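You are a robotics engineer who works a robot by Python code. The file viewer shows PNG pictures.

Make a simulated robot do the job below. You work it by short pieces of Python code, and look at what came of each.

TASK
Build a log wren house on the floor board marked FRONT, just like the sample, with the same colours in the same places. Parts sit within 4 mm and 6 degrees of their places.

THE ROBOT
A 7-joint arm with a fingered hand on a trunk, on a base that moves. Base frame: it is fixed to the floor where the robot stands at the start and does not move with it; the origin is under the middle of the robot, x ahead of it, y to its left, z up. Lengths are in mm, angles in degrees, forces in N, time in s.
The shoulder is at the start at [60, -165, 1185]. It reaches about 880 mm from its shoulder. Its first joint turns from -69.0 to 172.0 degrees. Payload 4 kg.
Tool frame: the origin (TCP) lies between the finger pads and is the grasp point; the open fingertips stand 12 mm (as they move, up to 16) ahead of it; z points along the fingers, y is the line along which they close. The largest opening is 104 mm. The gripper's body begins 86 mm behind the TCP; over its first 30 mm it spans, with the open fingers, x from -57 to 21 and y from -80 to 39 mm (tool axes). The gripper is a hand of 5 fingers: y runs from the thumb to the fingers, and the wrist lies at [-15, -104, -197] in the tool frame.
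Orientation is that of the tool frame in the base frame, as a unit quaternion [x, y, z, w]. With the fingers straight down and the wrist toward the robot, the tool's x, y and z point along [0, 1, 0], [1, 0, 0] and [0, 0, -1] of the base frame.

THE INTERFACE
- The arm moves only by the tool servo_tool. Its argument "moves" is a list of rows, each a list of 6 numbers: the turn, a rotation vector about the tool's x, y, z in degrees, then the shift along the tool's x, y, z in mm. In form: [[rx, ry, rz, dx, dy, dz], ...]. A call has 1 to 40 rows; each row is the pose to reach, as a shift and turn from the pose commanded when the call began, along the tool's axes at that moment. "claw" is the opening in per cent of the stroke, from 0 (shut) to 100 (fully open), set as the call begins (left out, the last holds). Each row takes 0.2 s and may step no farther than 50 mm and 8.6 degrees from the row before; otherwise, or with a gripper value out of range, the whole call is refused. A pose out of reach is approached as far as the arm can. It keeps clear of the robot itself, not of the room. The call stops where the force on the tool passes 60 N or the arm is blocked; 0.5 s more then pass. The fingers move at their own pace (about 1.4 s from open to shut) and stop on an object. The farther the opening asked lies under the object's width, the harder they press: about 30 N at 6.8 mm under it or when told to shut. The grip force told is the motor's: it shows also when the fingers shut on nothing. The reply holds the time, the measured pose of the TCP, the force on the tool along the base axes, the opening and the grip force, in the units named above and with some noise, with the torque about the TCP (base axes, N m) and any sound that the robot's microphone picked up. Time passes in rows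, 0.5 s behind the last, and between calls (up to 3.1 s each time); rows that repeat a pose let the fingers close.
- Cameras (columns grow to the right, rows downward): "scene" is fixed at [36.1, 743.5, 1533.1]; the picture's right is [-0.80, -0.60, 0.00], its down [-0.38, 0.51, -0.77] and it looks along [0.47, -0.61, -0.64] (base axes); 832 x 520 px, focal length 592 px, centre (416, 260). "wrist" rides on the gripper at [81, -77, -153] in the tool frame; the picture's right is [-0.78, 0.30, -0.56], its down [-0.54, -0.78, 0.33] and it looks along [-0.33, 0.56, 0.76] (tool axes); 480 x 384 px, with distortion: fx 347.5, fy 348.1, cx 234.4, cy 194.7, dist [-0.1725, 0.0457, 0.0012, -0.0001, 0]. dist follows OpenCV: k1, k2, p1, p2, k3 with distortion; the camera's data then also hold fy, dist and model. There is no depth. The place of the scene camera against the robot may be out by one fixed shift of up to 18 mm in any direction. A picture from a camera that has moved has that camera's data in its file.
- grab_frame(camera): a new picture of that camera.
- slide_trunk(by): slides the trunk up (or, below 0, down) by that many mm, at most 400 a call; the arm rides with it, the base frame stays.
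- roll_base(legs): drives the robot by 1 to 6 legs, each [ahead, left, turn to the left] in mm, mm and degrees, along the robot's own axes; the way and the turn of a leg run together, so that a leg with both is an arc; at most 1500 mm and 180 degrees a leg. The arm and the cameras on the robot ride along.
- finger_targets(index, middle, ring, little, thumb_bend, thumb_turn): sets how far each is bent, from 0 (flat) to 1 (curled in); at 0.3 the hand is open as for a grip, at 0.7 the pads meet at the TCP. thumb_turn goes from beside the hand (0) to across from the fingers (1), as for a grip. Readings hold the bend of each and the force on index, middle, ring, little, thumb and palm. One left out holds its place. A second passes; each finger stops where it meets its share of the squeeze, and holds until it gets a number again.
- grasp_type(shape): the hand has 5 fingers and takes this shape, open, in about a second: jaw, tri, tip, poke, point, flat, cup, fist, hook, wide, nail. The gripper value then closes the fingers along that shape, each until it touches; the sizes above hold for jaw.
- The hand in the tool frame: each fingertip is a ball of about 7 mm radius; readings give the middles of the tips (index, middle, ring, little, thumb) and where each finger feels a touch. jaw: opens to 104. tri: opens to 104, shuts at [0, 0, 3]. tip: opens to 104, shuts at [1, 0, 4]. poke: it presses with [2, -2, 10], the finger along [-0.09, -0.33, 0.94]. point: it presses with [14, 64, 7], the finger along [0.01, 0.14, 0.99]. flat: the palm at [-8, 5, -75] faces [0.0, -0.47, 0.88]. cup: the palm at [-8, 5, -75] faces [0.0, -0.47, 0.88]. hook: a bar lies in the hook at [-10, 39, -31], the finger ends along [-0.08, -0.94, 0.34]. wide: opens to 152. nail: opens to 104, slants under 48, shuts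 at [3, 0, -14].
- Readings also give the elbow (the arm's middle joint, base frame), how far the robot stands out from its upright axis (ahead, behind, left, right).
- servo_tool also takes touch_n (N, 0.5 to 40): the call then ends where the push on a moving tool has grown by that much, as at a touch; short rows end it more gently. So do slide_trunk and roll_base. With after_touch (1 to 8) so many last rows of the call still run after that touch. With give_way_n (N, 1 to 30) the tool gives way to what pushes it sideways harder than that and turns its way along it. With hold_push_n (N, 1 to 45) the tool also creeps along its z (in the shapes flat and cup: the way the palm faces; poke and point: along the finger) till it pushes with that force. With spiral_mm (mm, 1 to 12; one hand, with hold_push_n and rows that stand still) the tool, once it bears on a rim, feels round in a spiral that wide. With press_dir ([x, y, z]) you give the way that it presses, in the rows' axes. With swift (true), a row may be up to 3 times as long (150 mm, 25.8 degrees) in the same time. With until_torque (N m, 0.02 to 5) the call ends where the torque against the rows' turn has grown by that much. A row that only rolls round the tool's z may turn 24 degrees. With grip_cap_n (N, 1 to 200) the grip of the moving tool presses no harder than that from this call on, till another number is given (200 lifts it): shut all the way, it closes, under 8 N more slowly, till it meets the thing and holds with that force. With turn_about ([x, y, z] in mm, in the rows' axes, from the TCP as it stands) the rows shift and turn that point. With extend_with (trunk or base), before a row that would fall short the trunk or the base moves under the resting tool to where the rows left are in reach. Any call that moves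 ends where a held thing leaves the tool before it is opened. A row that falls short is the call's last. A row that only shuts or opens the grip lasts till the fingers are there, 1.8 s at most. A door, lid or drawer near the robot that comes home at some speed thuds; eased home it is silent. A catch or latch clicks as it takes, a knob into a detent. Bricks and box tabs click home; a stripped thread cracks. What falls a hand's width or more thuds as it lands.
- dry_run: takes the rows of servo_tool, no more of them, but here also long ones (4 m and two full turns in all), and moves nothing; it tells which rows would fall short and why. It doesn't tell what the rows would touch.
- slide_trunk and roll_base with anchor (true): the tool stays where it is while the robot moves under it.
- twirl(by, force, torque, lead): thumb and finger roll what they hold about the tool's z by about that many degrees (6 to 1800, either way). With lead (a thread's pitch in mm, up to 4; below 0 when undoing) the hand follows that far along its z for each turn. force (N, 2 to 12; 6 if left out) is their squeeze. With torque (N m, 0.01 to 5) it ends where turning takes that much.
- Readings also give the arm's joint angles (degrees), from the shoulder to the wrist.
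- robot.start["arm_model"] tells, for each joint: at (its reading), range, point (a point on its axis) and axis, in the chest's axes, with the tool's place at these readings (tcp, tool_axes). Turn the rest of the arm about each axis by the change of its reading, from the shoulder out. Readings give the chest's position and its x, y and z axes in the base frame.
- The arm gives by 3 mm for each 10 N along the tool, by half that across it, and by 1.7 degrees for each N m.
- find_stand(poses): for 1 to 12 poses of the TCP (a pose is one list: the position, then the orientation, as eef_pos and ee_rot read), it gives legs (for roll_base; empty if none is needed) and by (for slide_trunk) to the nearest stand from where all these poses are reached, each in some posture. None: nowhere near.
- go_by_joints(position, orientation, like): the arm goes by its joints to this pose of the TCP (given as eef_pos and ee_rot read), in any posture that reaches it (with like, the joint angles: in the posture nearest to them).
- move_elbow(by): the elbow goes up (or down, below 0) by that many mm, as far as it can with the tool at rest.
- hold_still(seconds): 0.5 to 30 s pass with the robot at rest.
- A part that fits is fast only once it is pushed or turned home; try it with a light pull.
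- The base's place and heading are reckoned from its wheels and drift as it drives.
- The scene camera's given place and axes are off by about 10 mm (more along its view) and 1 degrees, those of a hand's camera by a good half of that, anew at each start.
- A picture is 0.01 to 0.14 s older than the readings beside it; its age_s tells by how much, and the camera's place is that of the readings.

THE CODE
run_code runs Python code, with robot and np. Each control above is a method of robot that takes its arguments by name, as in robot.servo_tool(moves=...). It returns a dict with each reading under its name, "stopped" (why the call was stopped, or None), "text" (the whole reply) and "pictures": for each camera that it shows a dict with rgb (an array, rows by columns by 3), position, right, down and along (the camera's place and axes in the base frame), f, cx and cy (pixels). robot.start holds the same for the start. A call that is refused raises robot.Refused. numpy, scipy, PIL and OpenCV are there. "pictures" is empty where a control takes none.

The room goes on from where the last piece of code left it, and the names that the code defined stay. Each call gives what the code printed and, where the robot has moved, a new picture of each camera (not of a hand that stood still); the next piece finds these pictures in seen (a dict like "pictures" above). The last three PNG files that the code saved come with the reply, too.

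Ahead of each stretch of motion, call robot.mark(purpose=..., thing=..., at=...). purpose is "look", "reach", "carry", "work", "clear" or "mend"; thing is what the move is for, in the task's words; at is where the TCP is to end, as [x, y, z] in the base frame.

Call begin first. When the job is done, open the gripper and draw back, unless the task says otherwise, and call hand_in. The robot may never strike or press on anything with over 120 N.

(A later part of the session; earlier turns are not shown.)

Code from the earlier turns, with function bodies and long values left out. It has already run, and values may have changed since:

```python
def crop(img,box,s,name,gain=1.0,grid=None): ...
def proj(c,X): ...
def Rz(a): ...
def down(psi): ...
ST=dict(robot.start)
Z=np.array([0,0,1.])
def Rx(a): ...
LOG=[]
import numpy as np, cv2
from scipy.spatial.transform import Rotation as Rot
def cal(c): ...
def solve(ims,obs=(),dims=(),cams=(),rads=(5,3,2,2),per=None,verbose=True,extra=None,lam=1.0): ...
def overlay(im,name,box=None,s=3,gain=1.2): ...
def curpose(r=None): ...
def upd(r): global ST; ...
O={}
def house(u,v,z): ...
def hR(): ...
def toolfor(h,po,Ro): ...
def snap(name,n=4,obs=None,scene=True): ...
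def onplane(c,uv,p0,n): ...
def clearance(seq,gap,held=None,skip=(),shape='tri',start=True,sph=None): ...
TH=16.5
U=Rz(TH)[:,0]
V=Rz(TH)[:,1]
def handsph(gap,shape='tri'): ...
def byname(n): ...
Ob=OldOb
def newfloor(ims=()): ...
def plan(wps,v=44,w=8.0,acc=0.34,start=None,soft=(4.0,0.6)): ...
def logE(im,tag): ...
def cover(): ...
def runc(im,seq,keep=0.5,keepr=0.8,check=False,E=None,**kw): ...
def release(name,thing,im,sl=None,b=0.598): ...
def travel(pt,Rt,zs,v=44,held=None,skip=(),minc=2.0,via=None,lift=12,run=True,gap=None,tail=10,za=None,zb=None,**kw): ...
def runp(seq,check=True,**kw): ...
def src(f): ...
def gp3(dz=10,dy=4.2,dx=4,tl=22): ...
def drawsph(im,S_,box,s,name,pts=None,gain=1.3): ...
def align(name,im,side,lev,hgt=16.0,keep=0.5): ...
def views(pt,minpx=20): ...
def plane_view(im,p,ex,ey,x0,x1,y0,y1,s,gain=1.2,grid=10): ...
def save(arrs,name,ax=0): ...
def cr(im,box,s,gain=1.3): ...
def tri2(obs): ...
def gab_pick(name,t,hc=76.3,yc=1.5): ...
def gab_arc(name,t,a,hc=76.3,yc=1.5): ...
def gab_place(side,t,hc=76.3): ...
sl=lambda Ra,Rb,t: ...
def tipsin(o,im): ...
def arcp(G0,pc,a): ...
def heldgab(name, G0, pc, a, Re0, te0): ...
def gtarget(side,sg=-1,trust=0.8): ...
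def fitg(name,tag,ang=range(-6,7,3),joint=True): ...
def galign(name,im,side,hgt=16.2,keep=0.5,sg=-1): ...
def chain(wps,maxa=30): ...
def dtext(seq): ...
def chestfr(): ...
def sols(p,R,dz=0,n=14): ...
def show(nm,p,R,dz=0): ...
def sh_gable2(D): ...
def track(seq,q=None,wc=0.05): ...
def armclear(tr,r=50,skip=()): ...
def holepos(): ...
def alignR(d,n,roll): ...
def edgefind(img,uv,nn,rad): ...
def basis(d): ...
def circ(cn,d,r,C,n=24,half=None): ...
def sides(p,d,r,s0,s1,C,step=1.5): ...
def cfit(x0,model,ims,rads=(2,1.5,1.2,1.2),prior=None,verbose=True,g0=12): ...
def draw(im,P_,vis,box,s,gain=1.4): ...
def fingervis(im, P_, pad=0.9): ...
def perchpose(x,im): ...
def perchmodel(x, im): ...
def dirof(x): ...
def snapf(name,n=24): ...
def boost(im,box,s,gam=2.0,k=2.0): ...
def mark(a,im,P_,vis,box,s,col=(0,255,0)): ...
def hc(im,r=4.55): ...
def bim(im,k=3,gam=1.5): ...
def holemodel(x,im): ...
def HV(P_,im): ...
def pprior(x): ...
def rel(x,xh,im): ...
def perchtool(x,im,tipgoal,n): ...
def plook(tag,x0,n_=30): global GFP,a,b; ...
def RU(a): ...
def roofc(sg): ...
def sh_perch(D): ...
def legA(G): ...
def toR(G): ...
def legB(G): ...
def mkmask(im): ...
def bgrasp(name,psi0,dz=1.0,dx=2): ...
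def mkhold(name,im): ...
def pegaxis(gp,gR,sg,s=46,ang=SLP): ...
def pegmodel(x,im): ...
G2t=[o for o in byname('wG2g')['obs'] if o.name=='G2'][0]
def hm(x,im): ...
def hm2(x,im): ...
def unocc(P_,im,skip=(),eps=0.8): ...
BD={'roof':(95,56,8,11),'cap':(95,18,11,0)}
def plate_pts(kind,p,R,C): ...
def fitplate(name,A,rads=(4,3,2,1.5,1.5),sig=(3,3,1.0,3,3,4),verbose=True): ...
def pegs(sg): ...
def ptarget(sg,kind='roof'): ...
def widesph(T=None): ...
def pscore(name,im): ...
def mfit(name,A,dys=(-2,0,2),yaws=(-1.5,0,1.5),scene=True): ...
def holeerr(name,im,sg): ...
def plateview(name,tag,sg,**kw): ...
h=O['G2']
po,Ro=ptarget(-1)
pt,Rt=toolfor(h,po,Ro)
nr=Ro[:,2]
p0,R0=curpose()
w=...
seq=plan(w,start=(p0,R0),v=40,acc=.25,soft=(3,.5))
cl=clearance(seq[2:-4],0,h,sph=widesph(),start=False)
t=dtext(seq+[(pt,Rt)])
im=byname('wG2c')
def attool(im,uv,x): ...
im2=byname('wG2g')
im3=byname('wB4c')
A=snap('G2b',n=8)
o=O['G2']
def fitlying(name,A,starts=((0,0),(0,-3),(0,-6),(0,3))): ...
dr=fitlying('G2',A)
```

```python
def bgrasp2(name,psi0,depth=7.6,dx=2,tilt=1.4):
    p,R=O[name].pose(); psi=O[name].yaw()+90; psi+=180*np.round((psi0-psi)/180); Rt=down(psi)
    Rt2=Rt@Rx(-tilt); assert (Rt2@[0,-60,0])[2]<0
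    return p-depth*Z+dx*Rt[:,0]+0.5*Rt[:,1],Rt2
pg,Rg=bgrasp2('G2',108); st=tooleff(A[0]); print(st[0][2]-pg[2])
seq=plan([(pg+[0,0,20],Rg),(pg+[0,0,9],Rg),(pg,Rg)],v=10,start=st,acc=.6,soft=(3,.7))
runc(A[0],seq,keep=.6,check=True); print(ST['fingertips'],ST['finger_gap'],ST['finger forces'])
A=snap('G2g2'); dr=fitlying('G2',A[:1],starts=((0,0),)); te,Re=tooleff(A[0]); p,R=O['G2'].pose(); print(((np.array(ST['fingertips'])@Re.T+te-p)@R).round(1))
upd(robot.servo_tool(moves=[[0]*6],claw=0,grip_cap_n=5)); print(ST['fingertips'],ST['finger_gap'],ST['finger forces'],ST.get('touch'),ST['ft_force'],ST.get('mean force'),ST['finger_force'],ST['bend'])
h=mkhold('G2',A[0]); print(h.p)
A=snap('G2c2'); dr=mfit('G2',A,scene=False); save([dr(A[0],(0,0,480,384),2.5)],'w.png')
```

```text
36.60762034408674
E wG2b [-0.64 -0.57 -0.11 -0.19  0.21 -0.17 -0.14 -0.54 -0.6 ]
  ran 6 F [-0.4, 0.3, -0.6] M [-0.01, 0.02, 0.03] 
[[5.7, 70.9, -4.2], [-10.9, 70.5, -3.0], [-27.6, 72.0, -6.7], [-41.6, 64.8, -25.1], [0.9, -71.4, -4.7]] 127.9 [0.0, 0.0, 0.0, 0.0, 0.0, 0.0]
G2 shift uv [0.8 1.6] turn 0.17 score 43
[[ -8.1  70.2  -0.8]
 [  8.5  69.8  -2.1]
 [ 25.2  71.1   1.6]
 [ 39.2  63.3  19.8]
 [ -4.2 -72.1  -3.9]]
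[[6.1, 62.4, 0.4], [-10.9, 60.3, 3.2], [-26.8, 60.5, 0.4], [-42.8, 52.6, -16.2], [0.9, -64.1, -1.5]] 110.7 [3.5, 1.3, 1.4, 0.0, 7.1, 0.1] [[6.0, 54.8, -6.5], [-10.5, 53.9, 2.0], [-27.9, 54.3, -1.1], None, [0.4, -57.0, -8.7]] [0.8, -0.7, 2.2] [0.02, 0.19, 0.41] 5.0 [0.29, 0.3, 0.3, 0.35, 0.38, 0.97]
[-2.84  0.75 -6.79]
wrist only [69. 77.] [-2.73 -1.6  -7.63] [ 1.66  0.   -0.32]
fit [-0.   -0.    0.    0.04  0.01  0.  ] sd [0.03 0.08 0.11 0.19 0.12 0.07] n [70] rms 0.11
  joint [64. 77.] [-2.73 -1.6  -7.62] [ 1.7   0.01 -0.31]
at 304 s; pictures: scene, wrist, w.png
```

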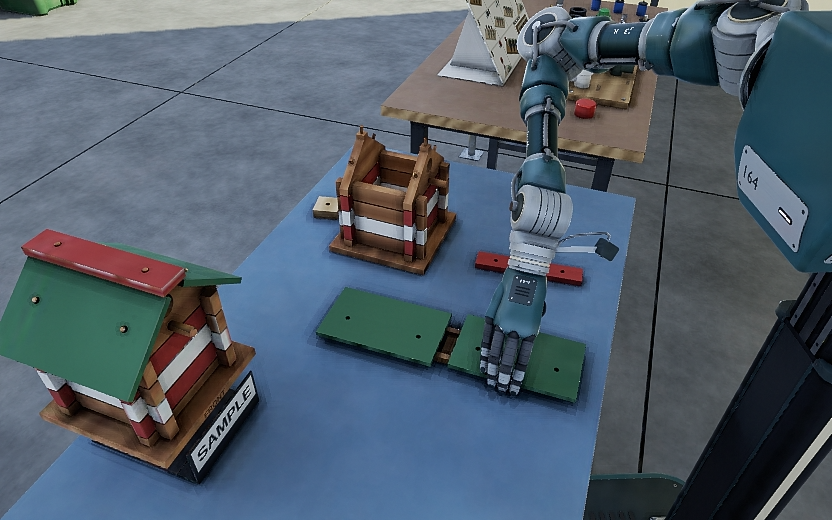

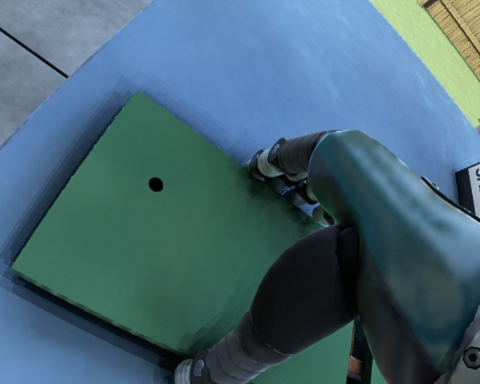

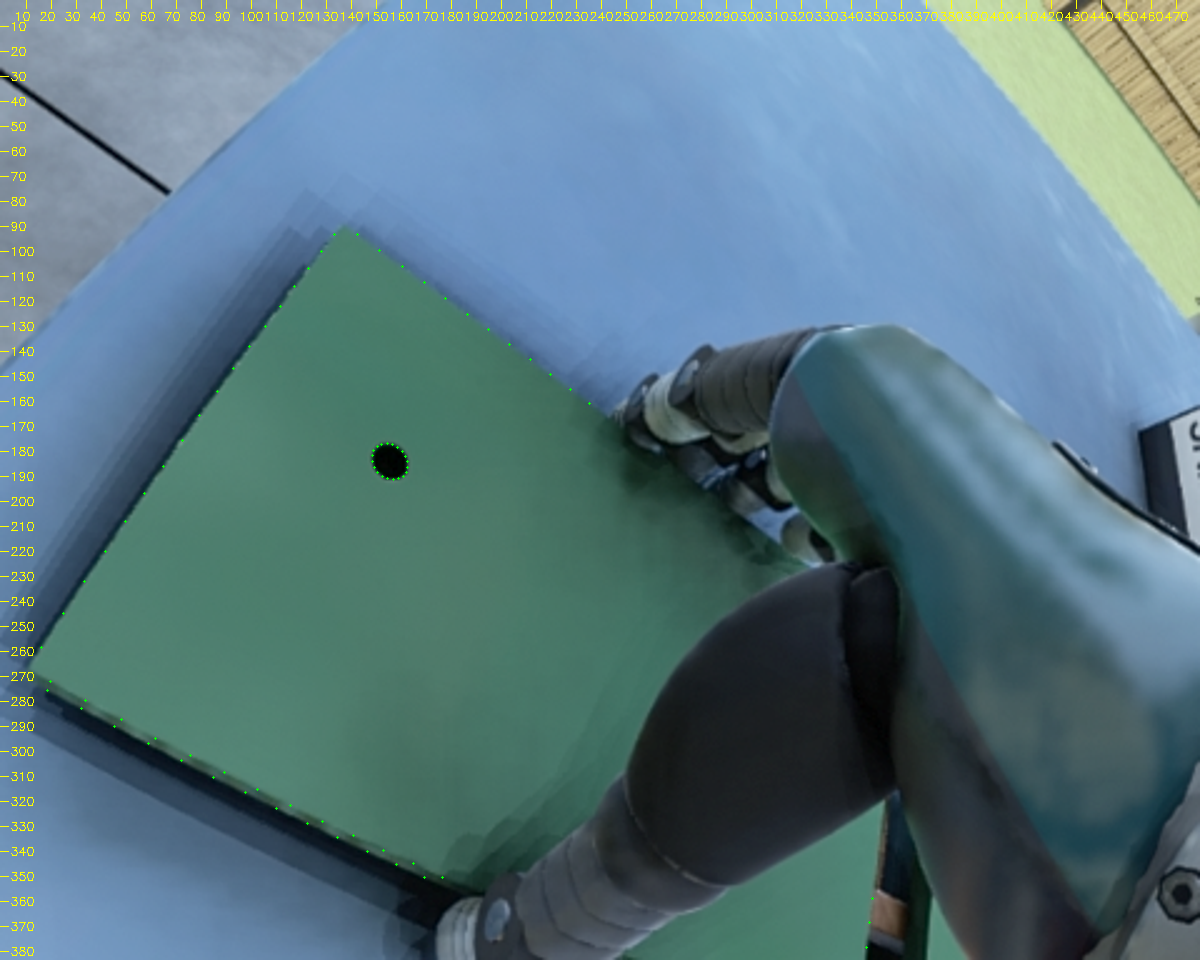

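```python
te,Re=tooleff(A[0]); robot.mark(purpose='carry',thing='roof board',at=toolfor(O['G2'],*ptarget(-1))[0].tolist())
upd(robot.servo_tool(moves=[[0,0,0]+(Re.T@(z*Z)).tolist() for z in (1,2.5,4.5,7,10)])); print(ST['stopped'],ST['fingertips'],ST['finger_gap'],ST['finger forces'],ST.get('touch'),ST['ft_force'])
h0=O['G2']; O['G2']=Ob('G2l','roof',h0.p.copy(),h0.R.copy(),held=True); h=O['G2']
A=snap('G2l'); dr=mfit('G2',A,scene=False); save([dr(A[0],(0,0,480,384),2.5)],'w.png'); save([dr(A[1],(420,260,620,420),5)],'s.png')
```

```text
None [[5.2, 58.6, 3.3], [-10.9, 60.3, 3.2], [-27.0, 57.4, 0.4], [-43.2, 53.0, -17.0], [-0.1, -63.2, -1.1]] 108.7 [3.0, 1.7, 0.1, 0.0, 5.3, 0.0] [[6.6, 55.6, 6.3], [-10.6, 54.5, 6.2], None, None, [0.1, -56.6, -3.6]] [-0.3, -0.7, 2.4]
wrist only [38. 73.] [-2.84 -1.28 -1.47] [-6.86 -2.99  0.91]
fit [ 0.01 -0.11 -0.01  0.12  0.36 -0.09] sd [0.06 0.19 0.58 0.31 0.49 0.13] n [44] rms 0.23
  joint [38. 72.] [-2.83 -1.39 -1.48] [-6.74 -2.63  0.84]
at 305 s; pictures: scene, wrist, w.png, s.png
```

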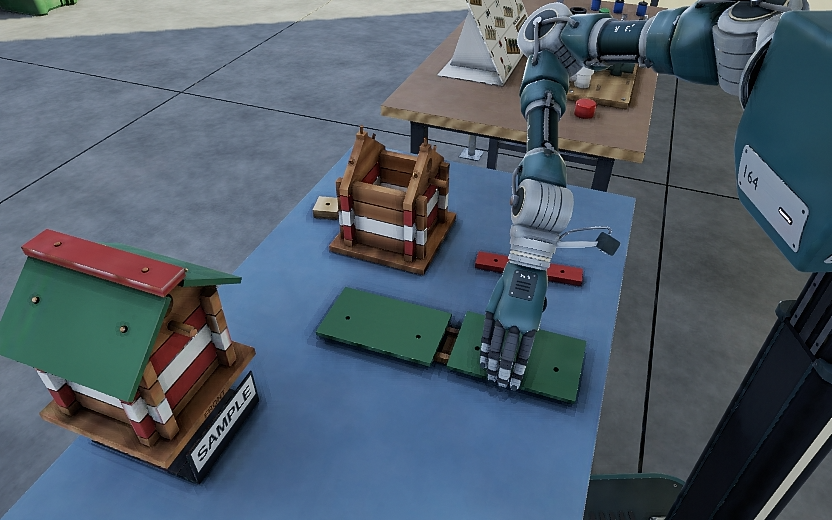

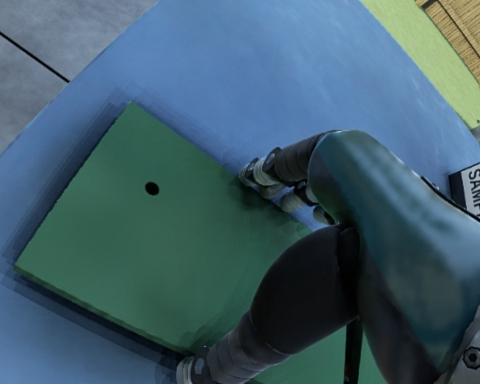

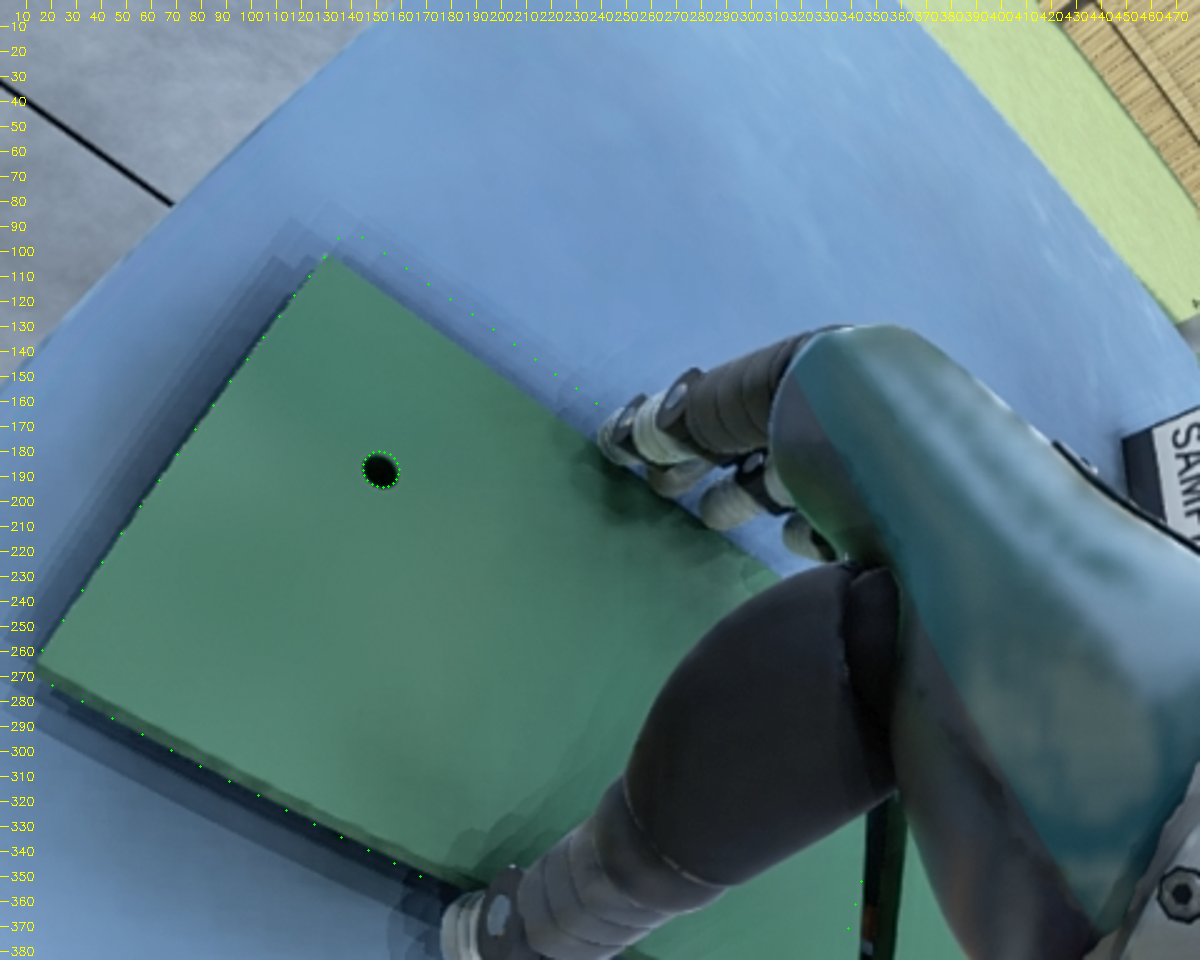

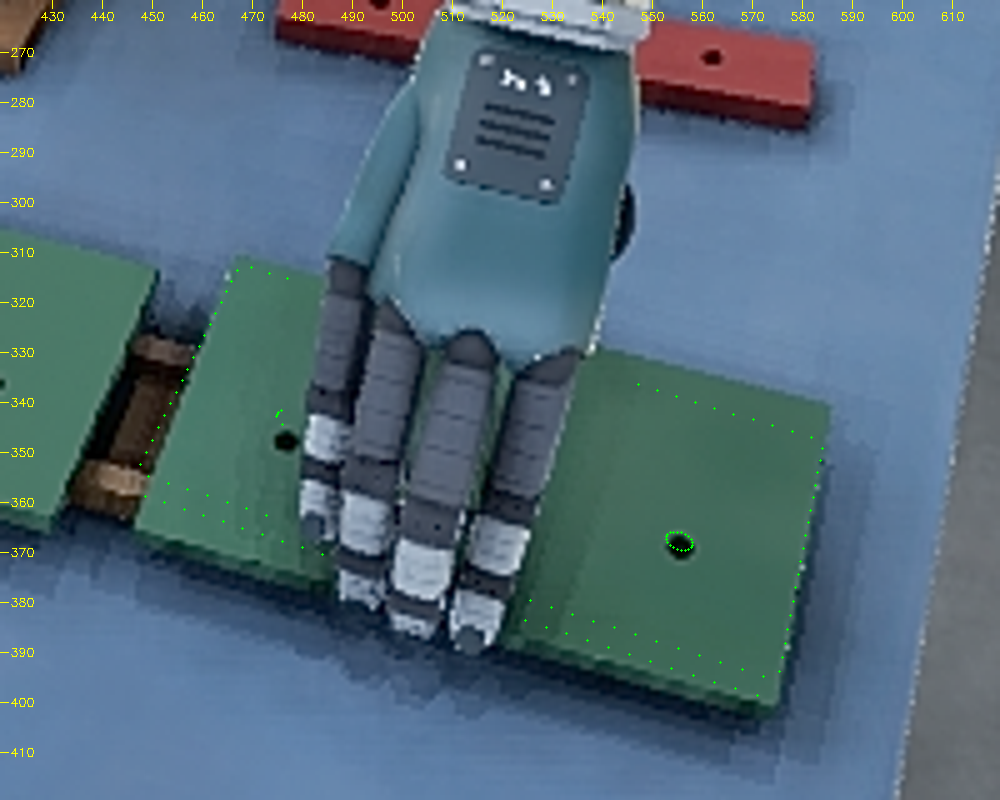

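```python
import inspect
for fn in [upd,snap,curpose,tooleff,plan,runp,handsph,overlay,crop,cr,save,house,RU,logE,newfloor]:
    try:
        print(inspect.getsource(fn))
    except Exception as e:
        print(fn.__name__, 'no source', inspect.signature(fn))
A=snap('r0',n=4)
from PIL import Image
Image.fromarray(A[0]['rgb']).resize((960,768),Image.LANCZOS).save('w.png')
Image.fromarray(A[1]['rgb']).resize((1664,1040),Image.LANCZOS).save('s.png')
```

```text
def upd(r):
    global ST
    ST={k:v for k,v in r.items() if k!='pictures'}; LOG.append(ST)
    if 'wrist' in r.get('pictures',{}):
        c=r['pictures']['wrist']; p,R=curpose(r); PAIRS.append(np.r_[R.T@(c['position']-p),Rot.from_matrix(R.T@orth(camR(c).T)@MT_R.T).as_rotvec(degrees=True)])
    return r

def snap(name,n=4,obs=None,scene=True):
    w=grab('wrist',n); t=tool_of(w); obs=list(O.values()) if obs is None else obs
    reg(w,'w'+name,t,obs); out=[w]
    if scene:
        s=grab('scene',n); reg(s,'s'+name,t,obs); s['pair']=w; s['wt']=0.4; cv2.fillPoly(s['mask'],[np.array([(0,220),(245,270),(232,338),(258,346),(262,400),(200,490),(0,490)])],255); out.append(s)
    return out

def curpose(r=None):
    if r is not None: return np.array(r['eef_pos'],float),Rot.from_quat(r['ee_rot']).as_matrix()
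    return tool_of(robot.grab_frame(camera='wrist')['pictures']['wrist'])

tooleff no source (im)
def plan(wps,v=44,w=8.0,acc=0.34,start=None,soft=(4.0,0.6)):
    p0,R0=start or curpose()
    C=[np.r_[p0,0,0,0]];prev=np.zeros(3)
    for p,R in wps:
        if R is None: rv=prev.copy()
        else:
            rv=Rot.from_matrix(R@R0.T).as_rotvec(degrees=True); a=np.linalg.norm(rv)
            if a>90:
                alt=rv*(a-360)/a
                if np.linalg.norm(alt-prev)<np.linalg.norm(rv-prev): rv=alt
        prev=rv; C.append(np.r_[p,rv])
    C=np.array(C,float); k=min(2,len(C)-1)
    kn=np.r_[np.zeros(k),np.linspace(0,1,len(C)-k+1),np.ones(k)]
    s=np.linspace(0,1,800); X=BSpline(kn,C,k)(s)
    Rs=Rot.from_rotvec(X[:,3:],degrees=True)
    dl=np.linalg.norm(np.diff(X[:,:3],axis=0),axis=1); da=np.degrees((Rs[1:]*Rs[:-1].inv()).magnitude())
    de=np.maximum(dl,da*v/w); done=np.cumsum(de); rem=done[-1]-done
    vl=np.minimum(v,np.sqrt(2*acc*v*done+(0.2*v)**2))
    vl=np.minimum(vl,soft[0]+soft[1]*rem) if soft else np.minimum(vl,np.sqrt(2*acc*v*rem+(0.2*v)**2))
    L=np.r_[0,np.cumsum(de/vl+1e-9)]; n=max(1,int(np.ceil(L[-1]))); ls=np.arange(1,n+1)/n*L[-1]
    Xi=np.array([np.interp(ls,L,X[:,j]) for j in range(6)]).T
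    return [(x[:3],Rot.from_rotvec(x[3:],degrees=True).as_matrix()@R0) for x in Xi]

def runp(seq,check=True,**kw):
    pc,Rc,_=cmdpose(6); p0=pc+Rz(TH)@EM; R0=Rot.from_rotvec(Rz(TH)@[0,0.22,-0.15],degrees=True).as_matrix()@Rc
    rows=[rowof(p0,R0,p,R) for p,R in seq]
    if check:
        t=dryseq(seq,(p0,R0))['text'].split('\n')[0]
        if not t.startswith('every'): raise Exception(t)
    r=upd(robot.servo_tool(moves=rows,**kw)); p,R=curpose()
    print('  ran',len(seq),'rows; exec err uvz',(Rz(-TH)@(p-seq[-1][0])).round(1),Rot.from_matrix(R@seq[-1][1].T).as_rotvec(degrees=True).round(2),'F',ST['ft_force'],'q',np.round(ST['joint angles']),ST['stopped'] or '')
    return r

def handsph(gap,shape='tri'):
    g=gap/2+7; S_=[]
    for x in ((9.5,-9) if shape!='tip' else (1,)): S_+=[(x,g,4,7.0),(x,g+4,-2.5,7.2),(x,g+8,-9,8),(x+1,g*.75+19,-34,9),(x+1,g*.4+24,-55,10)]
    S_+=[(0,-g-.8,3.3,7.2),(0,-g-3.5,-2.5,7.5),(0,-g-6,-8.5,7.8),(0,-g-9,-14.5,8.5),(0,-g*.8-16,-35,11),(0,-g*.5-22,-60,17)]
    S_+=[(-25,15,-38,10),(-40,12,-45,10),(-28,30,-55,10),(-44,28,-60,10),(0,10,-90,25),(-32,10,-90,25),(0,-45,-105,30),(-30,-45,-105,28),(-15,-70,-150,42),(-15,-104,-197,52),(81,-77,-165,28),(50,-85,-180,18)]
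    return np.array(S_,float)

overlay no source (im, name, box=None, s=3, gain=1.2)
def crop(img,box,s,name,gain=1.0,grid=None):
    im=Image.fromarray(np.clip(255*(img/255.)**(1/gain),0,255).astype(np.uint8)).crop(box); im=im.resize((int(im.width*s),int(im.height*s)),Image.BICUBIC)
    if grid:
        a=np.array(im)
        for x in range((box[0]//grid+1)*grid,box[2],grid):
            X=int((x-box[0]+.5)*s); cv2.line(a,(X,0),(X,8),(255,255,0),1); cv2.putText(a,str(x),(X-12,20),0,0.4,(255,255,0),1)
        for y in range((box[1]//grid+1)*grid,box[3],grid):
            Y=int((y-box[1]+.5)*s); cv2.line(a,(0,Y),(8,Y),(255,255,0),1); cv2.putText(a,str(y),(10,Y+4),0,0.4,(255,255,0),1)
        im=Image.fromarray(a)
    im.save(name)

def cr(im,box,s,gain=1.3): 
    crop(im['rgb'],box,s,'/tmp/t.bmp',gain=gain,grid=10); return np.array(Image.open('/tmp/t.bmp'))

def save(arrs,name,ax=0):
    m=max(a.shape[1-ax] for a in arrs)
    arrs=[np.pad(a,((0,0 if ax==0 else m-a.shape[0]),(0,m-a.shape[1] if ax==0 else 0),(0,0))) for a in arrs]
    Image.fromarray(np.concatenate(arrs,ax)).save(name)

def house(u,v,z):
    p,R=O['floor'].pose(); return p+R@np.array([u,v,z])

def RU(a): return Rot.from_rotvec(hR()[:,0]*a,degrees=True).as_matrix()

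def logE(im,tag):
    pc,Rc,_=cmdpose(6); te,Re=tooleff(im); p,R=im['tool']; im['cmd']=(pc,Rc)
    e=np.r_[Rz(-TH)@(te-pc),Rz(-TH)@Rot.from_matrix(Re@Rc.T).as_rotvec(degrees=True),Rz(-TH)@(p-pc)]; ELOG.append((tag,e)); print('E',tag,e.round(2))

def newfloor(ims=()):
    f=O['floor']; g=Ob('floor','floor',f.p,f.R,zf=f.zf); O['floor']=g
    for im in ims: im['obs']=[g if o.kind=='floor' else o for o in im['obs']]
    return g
at 305 s; pictures: w.png, s.png
```

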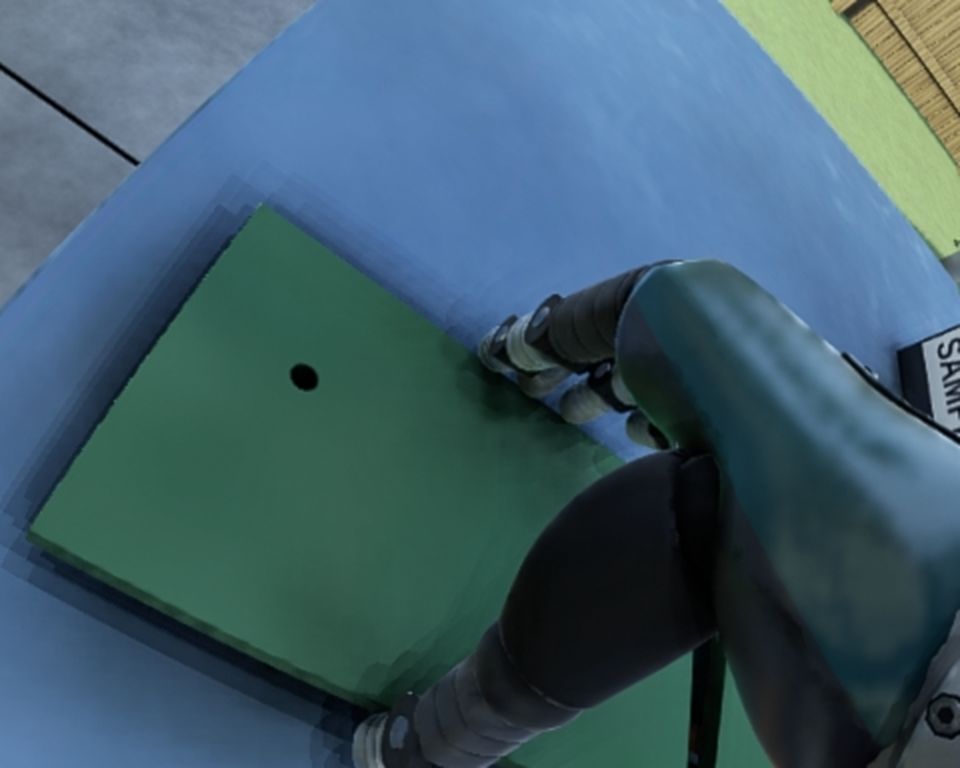

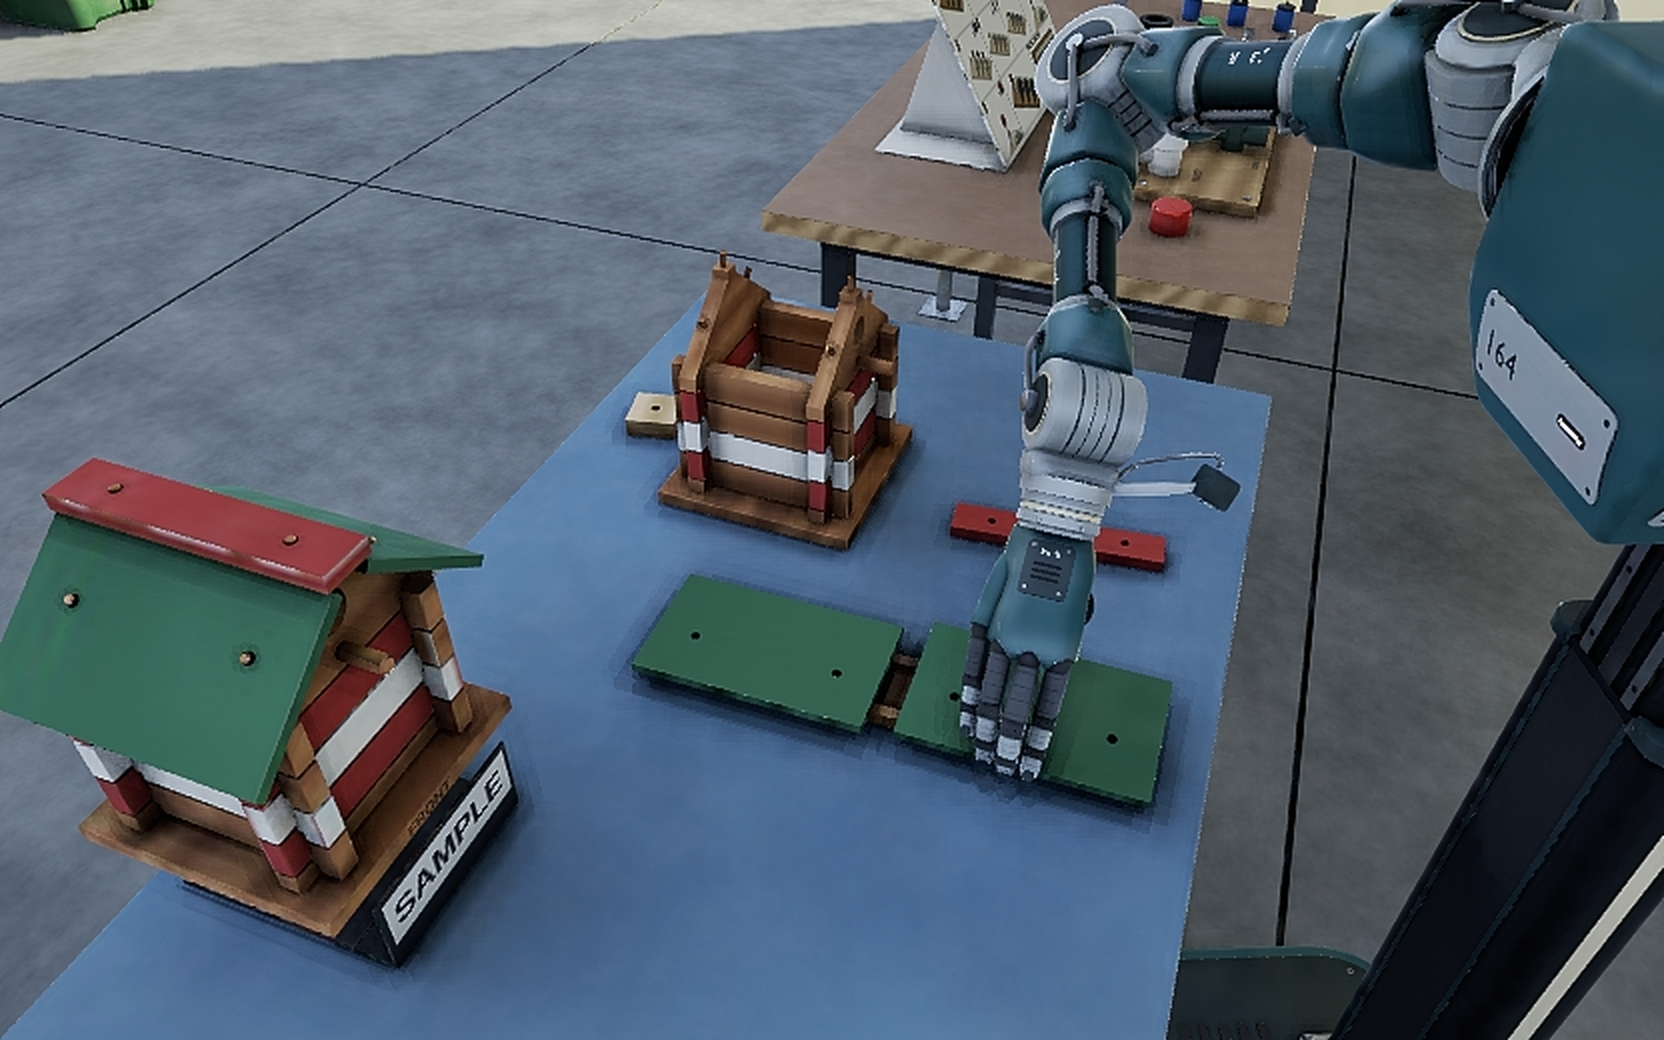

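```python
for s in LOG[-8:]:
    print(s['clock'],s['eef_pos'],s['ee_rot'],'F',s['ft_force'],'gap',s['finger_gap'],s['finger_force'],s['shape'],'bend',s['bend'],'ff',s['finger forces'])
    print('   tips',s['fingertips']); print('   touch',s.get('touch'))
print(robot.start['text'][:3000])
# all (bend, tip) pairs seen
B=np.array([s['bend'] for s in LOG if 'bend' in s and 'fingertips' in s]); T=np.array([s['fingertips'] for s in LOG if 'bend' in s and 'fingertips' in s]); SHP=[s['shape'] for s in LOG if 'bend' in s and 'fingertips' in s]
seenb=set()
for b,t,s in sorted(zip(B.tolist(),T.tolist(),SHP)):
    k=(round(b[0]/.03),s)
    if k in seenb: continue
    seenb.add(k); print(s,b,t[0],t[1],t[2],t[4])
```

```text
292.4 [283.8, 176.0, 876.5] [-0.158, 0.987, -0.001, 0.001] F [-0.9, 0.6, 0.0] gap 148.8 0.0 wide bend [0.15, 0.17, 0.17, 0.11, 0.0, 1.0] ff [0.1, 0.0, 0.0, 0.0, 0.0, 0.0]
   tips [[5.7, 81.9, -13.5], [-11.2, 81.3, -12.9], [-28.3, 78.8, -13.9], [-46.3, 70.9, -29.5], [-0.8, -81.6, -13.1]]
   touch None
293.9 [284.0, 176.7, 835.9] [-0.158, 0.987, -0.001, 0.001] F [-1.2, 0.2, -0.7] gap 123.6 0.0 wide bend [0.25, 0.25, 0.23, 0.17, 0.0, 1.0] ff [0.0, 0.0, 0.1, 0.1, 0.0, 0.0]
   tips [[5.7, 68.0, -2.4], [-10.7, 68.3, -1.5], [-27.1, 70.6, -5.0], [-43.3, 66.1, -26.1], [1.3, -68.9, -3.8]]
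   touch None
295.0 [282.1, 177.8, 836.4] [-0.158, 0.987, 0.0, 0.001] F [0.2, -1.4, 2.2] gap 106.3 8.5 wide bend [0.29, 0.3, 0.3, 0.34, 0.24, 0.97] ff [3.8, 1.2, 0.7, 0.1, 6.8, 0.0]
   tips [[6.7, 60.8, 1.8], [-11.5, 59.5, 2.8], [-27.9, 60.0, -0.6], [-43.8, 54.0, -17.4], [0.0, -63.7, 0.1]]
   touch [[6.0, 54.3, -1.6], [-11.2, 54.4, 3.0], [-27.8, 54.1, 0.2], None, [0.5, -57.5, -2.0]]
296.2 [294.3, 178.8, 869.3] [-0.158, 0.987, -0.001, 0.001] F [-0.8, -0.5, 0.6] gap 83.3 0.0 wide bend [0.38, 0.38, 0.36, 0.35, 0.38, 0.98] ff [0.0, 0.1, 0.0, 0.1, 0.0, 0.0]
   tips [[5.6, 48.7, 4.3], [-11.2, 48.7, 3.7], [-26.7, 50.3, 0.3], [-43.0, 53.6, -17.7], [0.2, -49.0, 2.7]]
   touch None
300.9 [294.1, 178.8, 869.0] [-0.158, 0.987, -0.001, 0.001] F [-0.4, -0.5, 0.0] gap 128.1 0.1 wide bend [0.23, 0.23, 0.22, 0.19, 0.0, 1.0] ff [0.1, 0.0, 0.0, 0.0, 0.0, 0.1]
   tips [[5.7, 70.9, -4.2], [-10.9, 70.5, -3.0], [-27.6, 72.0, -6.7], [-41.6, 64.8, -25.1], [-0.3, -72.5, -5.0]]
   touch None
302.4 [284.1, 171.9, 832.8] [-0.153, 0.988, 0.013, -0.003] F [-0.4, 0.3, -0.6] gap 127.9 0.0 wide bend [0.23, 0.23, 0.22, 0.18, 0.0, 1.0] ff [0.0, 0.0, 0.0, 0.0, 0.0, 0.0]
   tips [[5.7, 70.9, -4.2], [-10.9, 70.5, -3.0], [-27.6, 72.0, -6.7], [-41.6, 64.8, -25.1], [0.9, -71.4, -4.7]]
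   touch None
303.7 [284.3, 171.8, 833.2] [-0.153, 0.988, 0.013, -0.003] F [0.8, -0.7, 2.2] gap 110.7 5.0 wide bend [0.29, 0.3, 0.3, 0.35, 0.38, 0.97] ff [3.5, 1.3, 1.4, 0.0, 7.1, 0.1]
   tips [[6.1, 62.4, 0.4], [-10.9, 60.3, 3.2], [-26.8, 60.5, 0.4], [-42.8, 52.6, -16.2], [0.9, -64.1, -1.5]]
   touch [[6.0, 54.8, -6.5], [-10.5, 53.9, 2.0], [-27.9, 54.3, -1.1], None, [0.4, -57.0, -8.7]]
305.2 [285.9, 171.2, 842.6] [-0.153, 0.988, 0.014, -0.003] F [-0.3, -0.7, 2.4] gap 108.7 5.2 wide bend [0.29, 0.3, 0.31, 0.35, 0.38, 0.97] ff [3.0, 1.7, 0.1, 0.0, 5.3, 0.0]
   tips [[5.2, 58.6, 3.3], [-10.9, 60.3, 3.2], [-27.0, 57.4, 0.4], [-43.2, 53.0, -17.0], [-0.1, -63.2, -1.1]]
   touch [[6.6, 55.6, 6.3], [-10.6, 54.5, 6.2], None, None, [0.1, -56.6, -3.6]]
clock: 0.0
eef_pos: [467.3, -462.7, 1071.4]
ee_rot: [0.707, 0.707, -0.001, -0.001]
ft_force: [-0.4, 0.9, 0.1]
moment: [0.0, 0.0, 0.02]
finger_gap: 103.8
finger_force: 0.1
shape: jaw
bend: [0.3, 0.3, 0.3, 0.3, 0.3, 0.97]
finger forces: [0.1, 0.0, 0.0, 0.1, 0.0, 0.0]
fingertips: [[6.1, 58.0, 3.2], [-11.2, 59.1, 3.8], [-29.0, 58.3, 0.0], [-42.4, 56.8, -18.5], [-0.1, -59.5, 1.9]]
joint angles: [73.9, 95.0, -60.2, 103.7, 88.2, -66.5, 10.1]
elbow: [50.7, -504.1, 1198.5]
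trunk travel left (down, up): [-680.0, 230.0]
robot x, y, heading: [-1.7, 1.5, -0.2]
stands out: [543.0, 240.0, 240.0, 567.0]
chest position: [1.9, -5.3, 1186.2]
chest axes: [[1.0, 0.0, -0.0012], [0.0, 1.0, 0.0042], [0.0012, -0.0042, 1.0]]
wide [0.15, 0.17, 0.17, 0.11, 0.0, 1.0] [5.7, 81.9, -13.5] [-11.2, 81.3, -12.9] [-28.3, 78.8, -13.9] [-0.8, -81.6, -13.1]
wide [0.23, 0.23, 0.22, 0.18, 0.0, 1.0] [5.7, 70.9, -4.2] [-10.9, 70.5, -3.0] [-27.6, 72.0, -6.7] [0.9, -71.4, -4.7]
wide [0.29, 0.3, 0.3, 0.34, 0.24, 0.97] [6.7, 60.8, 1.8] [-11.5, 59.5, 2.8] [-27.9, 60.0, -0.6] [0.0, -63.7, 0.1]
jaw [0.3, 0.3, 0.3, 0.3, 0.3, 0.97] [6.1, 58.0, 3.2] [-11.2, 59.1, 3.8] [-29.0, 58.3, 0.0] [-0.1, -59.5, 1.9]
tri [0.31, 0.3, 0.94, 0.93, 0.3, 0.97] [8.1, 58.3, 2.5] [-9.1, 59.0, 3.9] [-24.8, -6.1, -53.5] [-0.2, -60.1, 2.8]
tip [0.31, 0.91, 0.95, 0.96, 0.33, 0.97] [0.4, 58.1, 3.2] [-9.0, -4.1, -44.0] [-24.8, -6.4, -54.8] [0.0, -58.1, 2.6]
tri [0.32, 0.34, 0.95, 0.96, 0.34, 0.97] [7.8, 58.0, 2.6] [-9.5, 53.5, 2.9] [-25.0, -7.1, -55.6] [0.0, -59.5, 1.4]
wide [0.38, 0.38, 0.36, 0.35, 0.38, 0.98] [5.6, 48.7, 4.3] [-11.2, 48.7, 3.7] [-26.7, 50.3, 0.3] [0.2, -49.0, 2.7]
tip [0.42, 0.93, 0.95, 0.96, 0.41, 1.0] [0.0, 42.5, 3.6] [-7.6, -3.3, -47.0] [-25.6, -7.2, -55.9] [0.1, -44.7, 3.3]
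tri [0.53, 0.53, 0.95, 0.96, 0.53, 1.0] [9.6, 28.6, 3.9] [-9.5, 29.1, 4.1] [-25.3, -6.9, -54.7] [0.9, -30.0, 2.7]
tri [0.56, 0.57, 0.95, 0.96, 0.57, 1.0] [8.2, 25.0, 3.8] [-8.2, 24.3, 4.2] [-25.0, -7.2, -55.8] [0.5, -24.9, 2.8]
tip [0.57, 0.95, 0.96, 0.97, 0.58, 1.0] [-0.2, 22.9, 3.8] [-8.4, -2.7, -50.1] [-25.1, -6.9, -57.0] [-1.0, -23.4, 2.4]
fingers [0.58, 0.58, 0.95, 0.96, 0.57, 1.0] [5.3, 22.9, 3.4] [-11.4, 22.8, 3.0] [-24.8, -6.4, -54.8] [0.3, -23.8, 2.6]
fingers [0.59, 0.59, 0.95, 0.96, 0.57, 1.0] [6.7, 22.1, 4.2] [-10.8, 21.4, 3.3] [-24.8, -6.4, -54.8] [-0.8, -22.7, 2.7]
tri [0.59, 0.59, 0.95, 0.96, 0.59, 1.0] [8.4, 22.1, 4.1] [-8.5, 20.5, 3.0] [-24.8, -6.4, -54.8] [0.5, -21.4, 3.0]
tip [0.6, 0.93, 0.95, 0.96, 0.59, 1.0] [0.2, 20.1, 3.8] [-9.2, -2.4, -48.9] [-24.8, -6.4, -54.8] [0.5, -20.7, 3.4]
fingers [0.64, 0.64, 0.95, 0.96, 0.66, 1.0] [6.0, 14.0, 4.9] [-10.7, 14.3, 4.2] [-24.8, -6.4, -54.8] [0.4, -13.3, 3.1]
tip [0.64, 0.95, 0.98, 0.99, 0.66, 1.0] [0.5, 12.5, 3.1] [-9.4, -2.8, -50.8] [-25.1, -7.0, -58.8] [-0.2, -14.4, 3.5]
fingers [0.65, 0.61, 0.95, 0.96, 0.62, 1.0] [5.6, 13.0, 4.3] [-10.9, 19.0, 5.6] [-25.7, -6.9, -55.1] [-1.2, -20.7, 3.2]
tip [0.65, 0.97, 0.99, 1.0, 0.63, 1.0] [0.6, 13.5, 3.9] [-8.0, -3.6, -53.4] [-25.3, -5.9, -61.2] [0.0, -15.6, 2.2]
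tri [0.66, 0.66, 0.97, 0.98, 0.65, 1.0] [9.0, 11.7, 4.1] [-8.8, 12.9, 3.1] [-24.1, -7.6, -57.7] [-0.8, -14.2, 2.9]
fingers [0.68, 0.66, 0.95, 0.96, 0.67, 1.0] [6.8, 8.2, 5.0] [-11.9, 11.7, 4.5] [-25.7, -6.9, -55.1] [-0.1, -10.0, 1.9]
tri [0.68, 0.68, 0.99, 1.0, 0.63, 1.0] [9.9, 9.5, 3.8] [-7.4, 10.9, 3.9] [-25.0, -7.0, -61.3] [-0.8, -15.9, 3.6]
at 305 s; pictures: none, as the robot has not moved
```

```python
for s in LOG:
    if s.get('touch') and s['touch'][0] and s['touch'][4] and s['clock']>150:
        T=np.array(s['fingertips']); t=s['touch']
        f=lambda i: None if t[i] is None else (round(t[i][2],1),np.round(np.array(t[i])-T[i],1)[1:].tolist())
        print(s['clock'],s['shape'],'gap',s['finger_gap'],'ff',s['finger forces'][:2],s['finger forces'][4],'F',s['ft_force'],f(0),f(1),f(4))
```

```text
154.6 fingers gap 13.2 ff [2.8, 2.2] 4.8 F [1.3, 0.5, -0.4] (3.5, [-4.6, -0.6]) (4.4, [-6.6, 0.4]) (3.1, [5.7, 0.5])
159.2 fingers gap 13.1 ff [2.8, 2.0] 4.6 F [-0.7, 0.5, -0.5] (4.0, [-6.2, 0.1]) (3.5, [-5.2, -0.2]) (2.6, [5.2, 0.5])
161.1 fingers gap 13.0 ff [2.9, 2.0] 4.8 F [0.1, -0.1, 1.3] (3.5, [-6.5, -0.4]) (3.1, [-5.4, -0.6]) (3.3, [5.7, 1.2])
167.5 fingers gap 13.3 ff [2.7, 1.7] 4.4 F [0.4, -0.2, 0.8] (3.9, [-6.4, -0.3]) (3.9, [-6.0, -0.1]) (2.7, [5.2, 0.5])
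171.4 fingers gap 13.0 ff [2.7, 1.8] 4.5 F [0.2, -0.2, -0.8] (3.6, [-4.6, -1.6]) (4.0, [-4.5, 0.0]) (3.2, [5.8, 1.0])
173.3 fingers gap 13.0 ff [2.6, 1.8] 4.8 F [0.0, 0.8, -0.6] (4.5, [-5.2, -0.7]) (3.5, [-4.2, -0.5]) (2.7, [6.5, 0.5])
181.7 fingers gap 13.3 ff [2.0, 2.2] 4.3 F [-0.6, -0.3, 0.7] (2.7, [-5.3, -0.8]) (4.5, [-4.5, 0.3]) (3.5, [5.5, -0.7])
185.6 fingers gap 13.2 ff [2.6, 1.6] 4.1 F [-0.6, -0.5, -0.1] (3.6, [-4.2, -0.4]) (3.5, [-6.5, -1.4]) (2.6, [5.0, -0.4])
186.5 fingers gap 13.2 ff [2.7, 1.4] 4.1 F [-0.1, 0.4, -0.7] (4.2, [-4.7, 0.2]) (4.4, [-6.2, -0.5]) (3.4, [5.1, 0.4])
188.5 fingers gap 13.2 ff [2.8, 1.6] 4.4 F [0.3, 0.4, 0.8] (3.5, [-4.1, -0.5]) (3.9, [-5.7, -1.0]) (3.0, [4.6, 0.0])
195.8 fingers gap 13.2 ff [2.4, 2.1] 4.3 F [0.7, -0.6, -0.3] (4.0, [-5.1, -0.4]) (3.2, [-4.4, 0.3]) (3.1, [5.9, -0.1])
198.8 fingers gap 12.5 ff [2.6, 2.2] 4.9 F [0.3, 0.0, -1.2] (4.1, [-6.3, -0.8]) (4.3, [-5.4, 0.1]) (2.7, [6.5, -0.4])
200.1 fingers gap 12.5 ff [2.8, 2.1] 4.9 F [-1.0, 0.7, 0.2] (3.6, [-6.7, -1.3]) (4.0, [-5.6, -0.2]) (3.3, [5.9, 0.2])
202.1 fingers gap 12.4 ff [2.6, 2.1] 5.0 F [0.3, -0.9, 0.0] (4.4, [-5.9, -0.6]) (3.4, [-5.3, -0.8]) (3.3, [5.8, 0.2])
210.3 fingers gap 13.2 ff [2.8, 1.9] 4.8 F [0.1, -0.3, 0.8] (4.3, [-5.9, 0.3]) (2.5, [-6.1, -0.5]) (3.3, [4.3, 0.7])
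214.9 fingers gap 12.9 ff [2.9, 1.7] 4.6 F [0.6, 0.1, 0.4] (3.4, [-4.3, -0.5]) (2.8, [-6.1, -0.2]) (2.8, [5.2, 0.2])
215.6 fingers gap 12.9 ff [2.7, 1.7] 4.7 F [0.6, -0.3, -0.1] (4.1, [-4.9, 0.2]) (2.9, [-5.8, -0.1]) (3.3, [4.1, 0.7])
217.6 fingers gap 12.9 ff [2.9, 2.0] 5.1 F [0.0, -0.1, 1.6] (4.9, [-4.8, 1.0]) (3.1, [-6.0, 0.1]) (3.5, [5.4, 0.9])
226.2 tip gap 9.6 ff [4.5, 0.0] 4.6 F [-0.3, 0.3, -0.9] (3.4, [-5.1, 0.3]) None (3.9, [6.2, 0.4])
228.0 tip gap 9.5 ff [4.6, 0.0] 4.5 F [0.4, 0.1, 0.0] (3.9, [-4.6, 0.8]) None (2.9, [5.9, -0.6])
230.0 tip gap 9.5 ff [4.9, 0.0] 4.8 F [0.4, -0.8, 1.2] (4.7, [-4.7, 1.6]) None (3.1, [6.6, -0.4])
234.8 tip gap 10.1 ff [7.3, 0.1] 7.3 F [-0.5, 0.9, -0.6] (3.4, [-4.3, 0.3]) None (3.0, [5.3, 0.5])
236.0 tip gap 10.0 ff [7.2, 0.0] 7.2 F [-0.2, 0.3, -0.9] (3.7, [-4.5, 0.6]) None (3.5, [5.4, 0.7])
236.6 tip gap 10.0 ff [7.1, 0.0] 7.1 F [-0.9, 0.2, -1.6] (3.9, [-3.9, 0.8]) None (3.2, [5.8, 0.4])
238.7 tip gap 10.0 ff [7.2, 0.0] 7.2 F [-0.1, -0.5, -0.4] (3.8, [-4.3, 0.7]) None (2.5, [5.5, -0.3])
246.0 tip gap 29.8 ff [0.6, 0.0] 0.7 F [-0.1, 0.3, 1.4] (11.7, [1.9, 8.2]) None (12.0, [-3.3, 8.8])
246.7 tip gap 20.2 ff [1.0, 0.0] 0.4 F [1.0, 0.1, 0.1] (11.6, [-0.3, 8.6]) None (11.7, [-3.0, 9.3])
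248.1 tip gap 15.7 ff [1.4, 0.1] 1.4 F [-0.1, -0.7, 0.5] (3.9, [-6.5, 0.0]) None (1.9, [6.6, -0.3])
248.4 tip gap 15.5 ff [2.2, 0.0] 2.1 F [0.3, 0.4, 0.6] (4.5, [-6.0, 0.6]) None (2.8, [6.1, -0.5])
252.1 tip gap 15.9 ff [2.7, 0.0] 2.0 F [-0.3, 0.3, 0.9] (7.6, [-3.2, 4.9]) None (2.8, [5.4, -0.5])
252.7 tip gap 15.9 ff [5.3, 0.0] 4.1 F [-1.2, 0.6, 0.5] (7.6, [-2.0, 4.9]) None (1.6, [5.7, -0.1])
257.2 tip gap 14.8 ff [5.9, 0.0] 5.9 F [0.5, -0.3, -0.7] (4.1, [-5.2, 1.4]) None (2.9, [4.3, 0.3])
257.8 tip gap 14.7 ff [6.0, 0.0] 5.9 F [0.2, -0.8, -1.2] (3.8, [-5.1, 1.1]) None (2.9, [4.8, 0.3])
259.7 tip gap 14.8 ff [5.7, 0.1] 5.7 F [-0.5, -0.2, -0.2] (4.1, [-4.3, 1.4]) None (2.3, [4.9, -0.3])
272.8 fingers gap 5.3 ff [0.9, 1.1] 1.4 F [0.9, -0.4, -0.1] (6.6, [-3.4, 1.1]) (5.0, [-5.9, 0.5]) (2.4, [6.3, -0.5])
274.4 fingers gap 4.4 ff [0.9, 1.2] 1.1 F [-0.2, -0.2, -0.5] (5.0, [-2.8, 0.0]) (5.4, [-4.7, 0.9]) (1.9, [7.2, 0.0])
275.3 fingers gap 4.6 ff [1.6, 2.0] 2.3 F [0.0, -0.2, -0.4] (5.2, [-2.9, 1.2]) (4.8, [-4.6, -0.2]) (3.6, [5.8, 0.7])
280.4 fingers gap 4.0 ff [1.0, 1.7] 2.1 F [0.0, -0.2, -0.8] (4.1, [-4.5, 0.1]) (4.4, [-4.2, -0.6]) (4.1, [6.4, -0.2])
282.1 fingers gap 4.0 ff [1.1, 1.7] 2.1 F [0.2, 0.0, 0.3] (4.7, [-4.2, 0.7]) (5.4, [-3.9, 0.4]) (4.5, [6.5, 0.2])
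283.6 fingers gap 4.0 ff [1.1, 1.8] 2.1 F [0.8, 0.4, -0.4] (3.4, [-3.9, -0.6]) (4.5, [-4.3, -0.5]) (3.9, [5.3, -0.4])
285.3 fingers gap 4.0 ff [1.0, 1.9] 2.1 F [0.4, 0.6, -0.5] (4.2, [-5.2, 0.2]) (5.2, [-3.6, 0.2]) (3.7, [5.7, -0.6])
286.7 fingers gap 3.9 ff [1.0, 2.0] 2.1 F [-1.2, 0.5, -0.4] (4.7, [-3.7, 0.7]) (5.1, [-4.9, 0.1]) (3.9, [5.7, -0.4])
295.0 wide gap 106.3 ff [3.8, 1.2] 6.8 F [0.2, -1.4, 2.2] (-1.6, [-6.5, -3.4]) (3.0, [-5.1, 0.2]) (-2.0, [6.2, -2.1])
303.7 wide gap 110.7 ff [3.5, 1.3] 7.1 F [0.8, -0.7, 2.2] (-6.5, [-7.6, -6.9]) (2.0, [-6.4, -1.2]) (-8.7, [7.1, -7.2])
305.2 wide gap 108.7 ff [3.0, 1.7] 5.3 F [-0.3, -0.7, 2.4] (6.3, [-3.0, 3.0]) (6.2, [-5.8, 3.0]) (-3.6, [6.6, -2.5])
at 305 s; pictures: none, as the robot has not moved
```

```python
A=snap('r0',n=16)
a=cr(A[0],(225,135,345,235),8,1.8); b=cr(A[0],(165,300,285,384),8,1.8)
save([a,b],'w.png')
save([cr(A[1],(430,310,600,410),8,1.6),cr(A[1],(305,275,475,375),8,1.6)],'s.png')
```

```text
at 305 s; pictures: w.png, s.png
```

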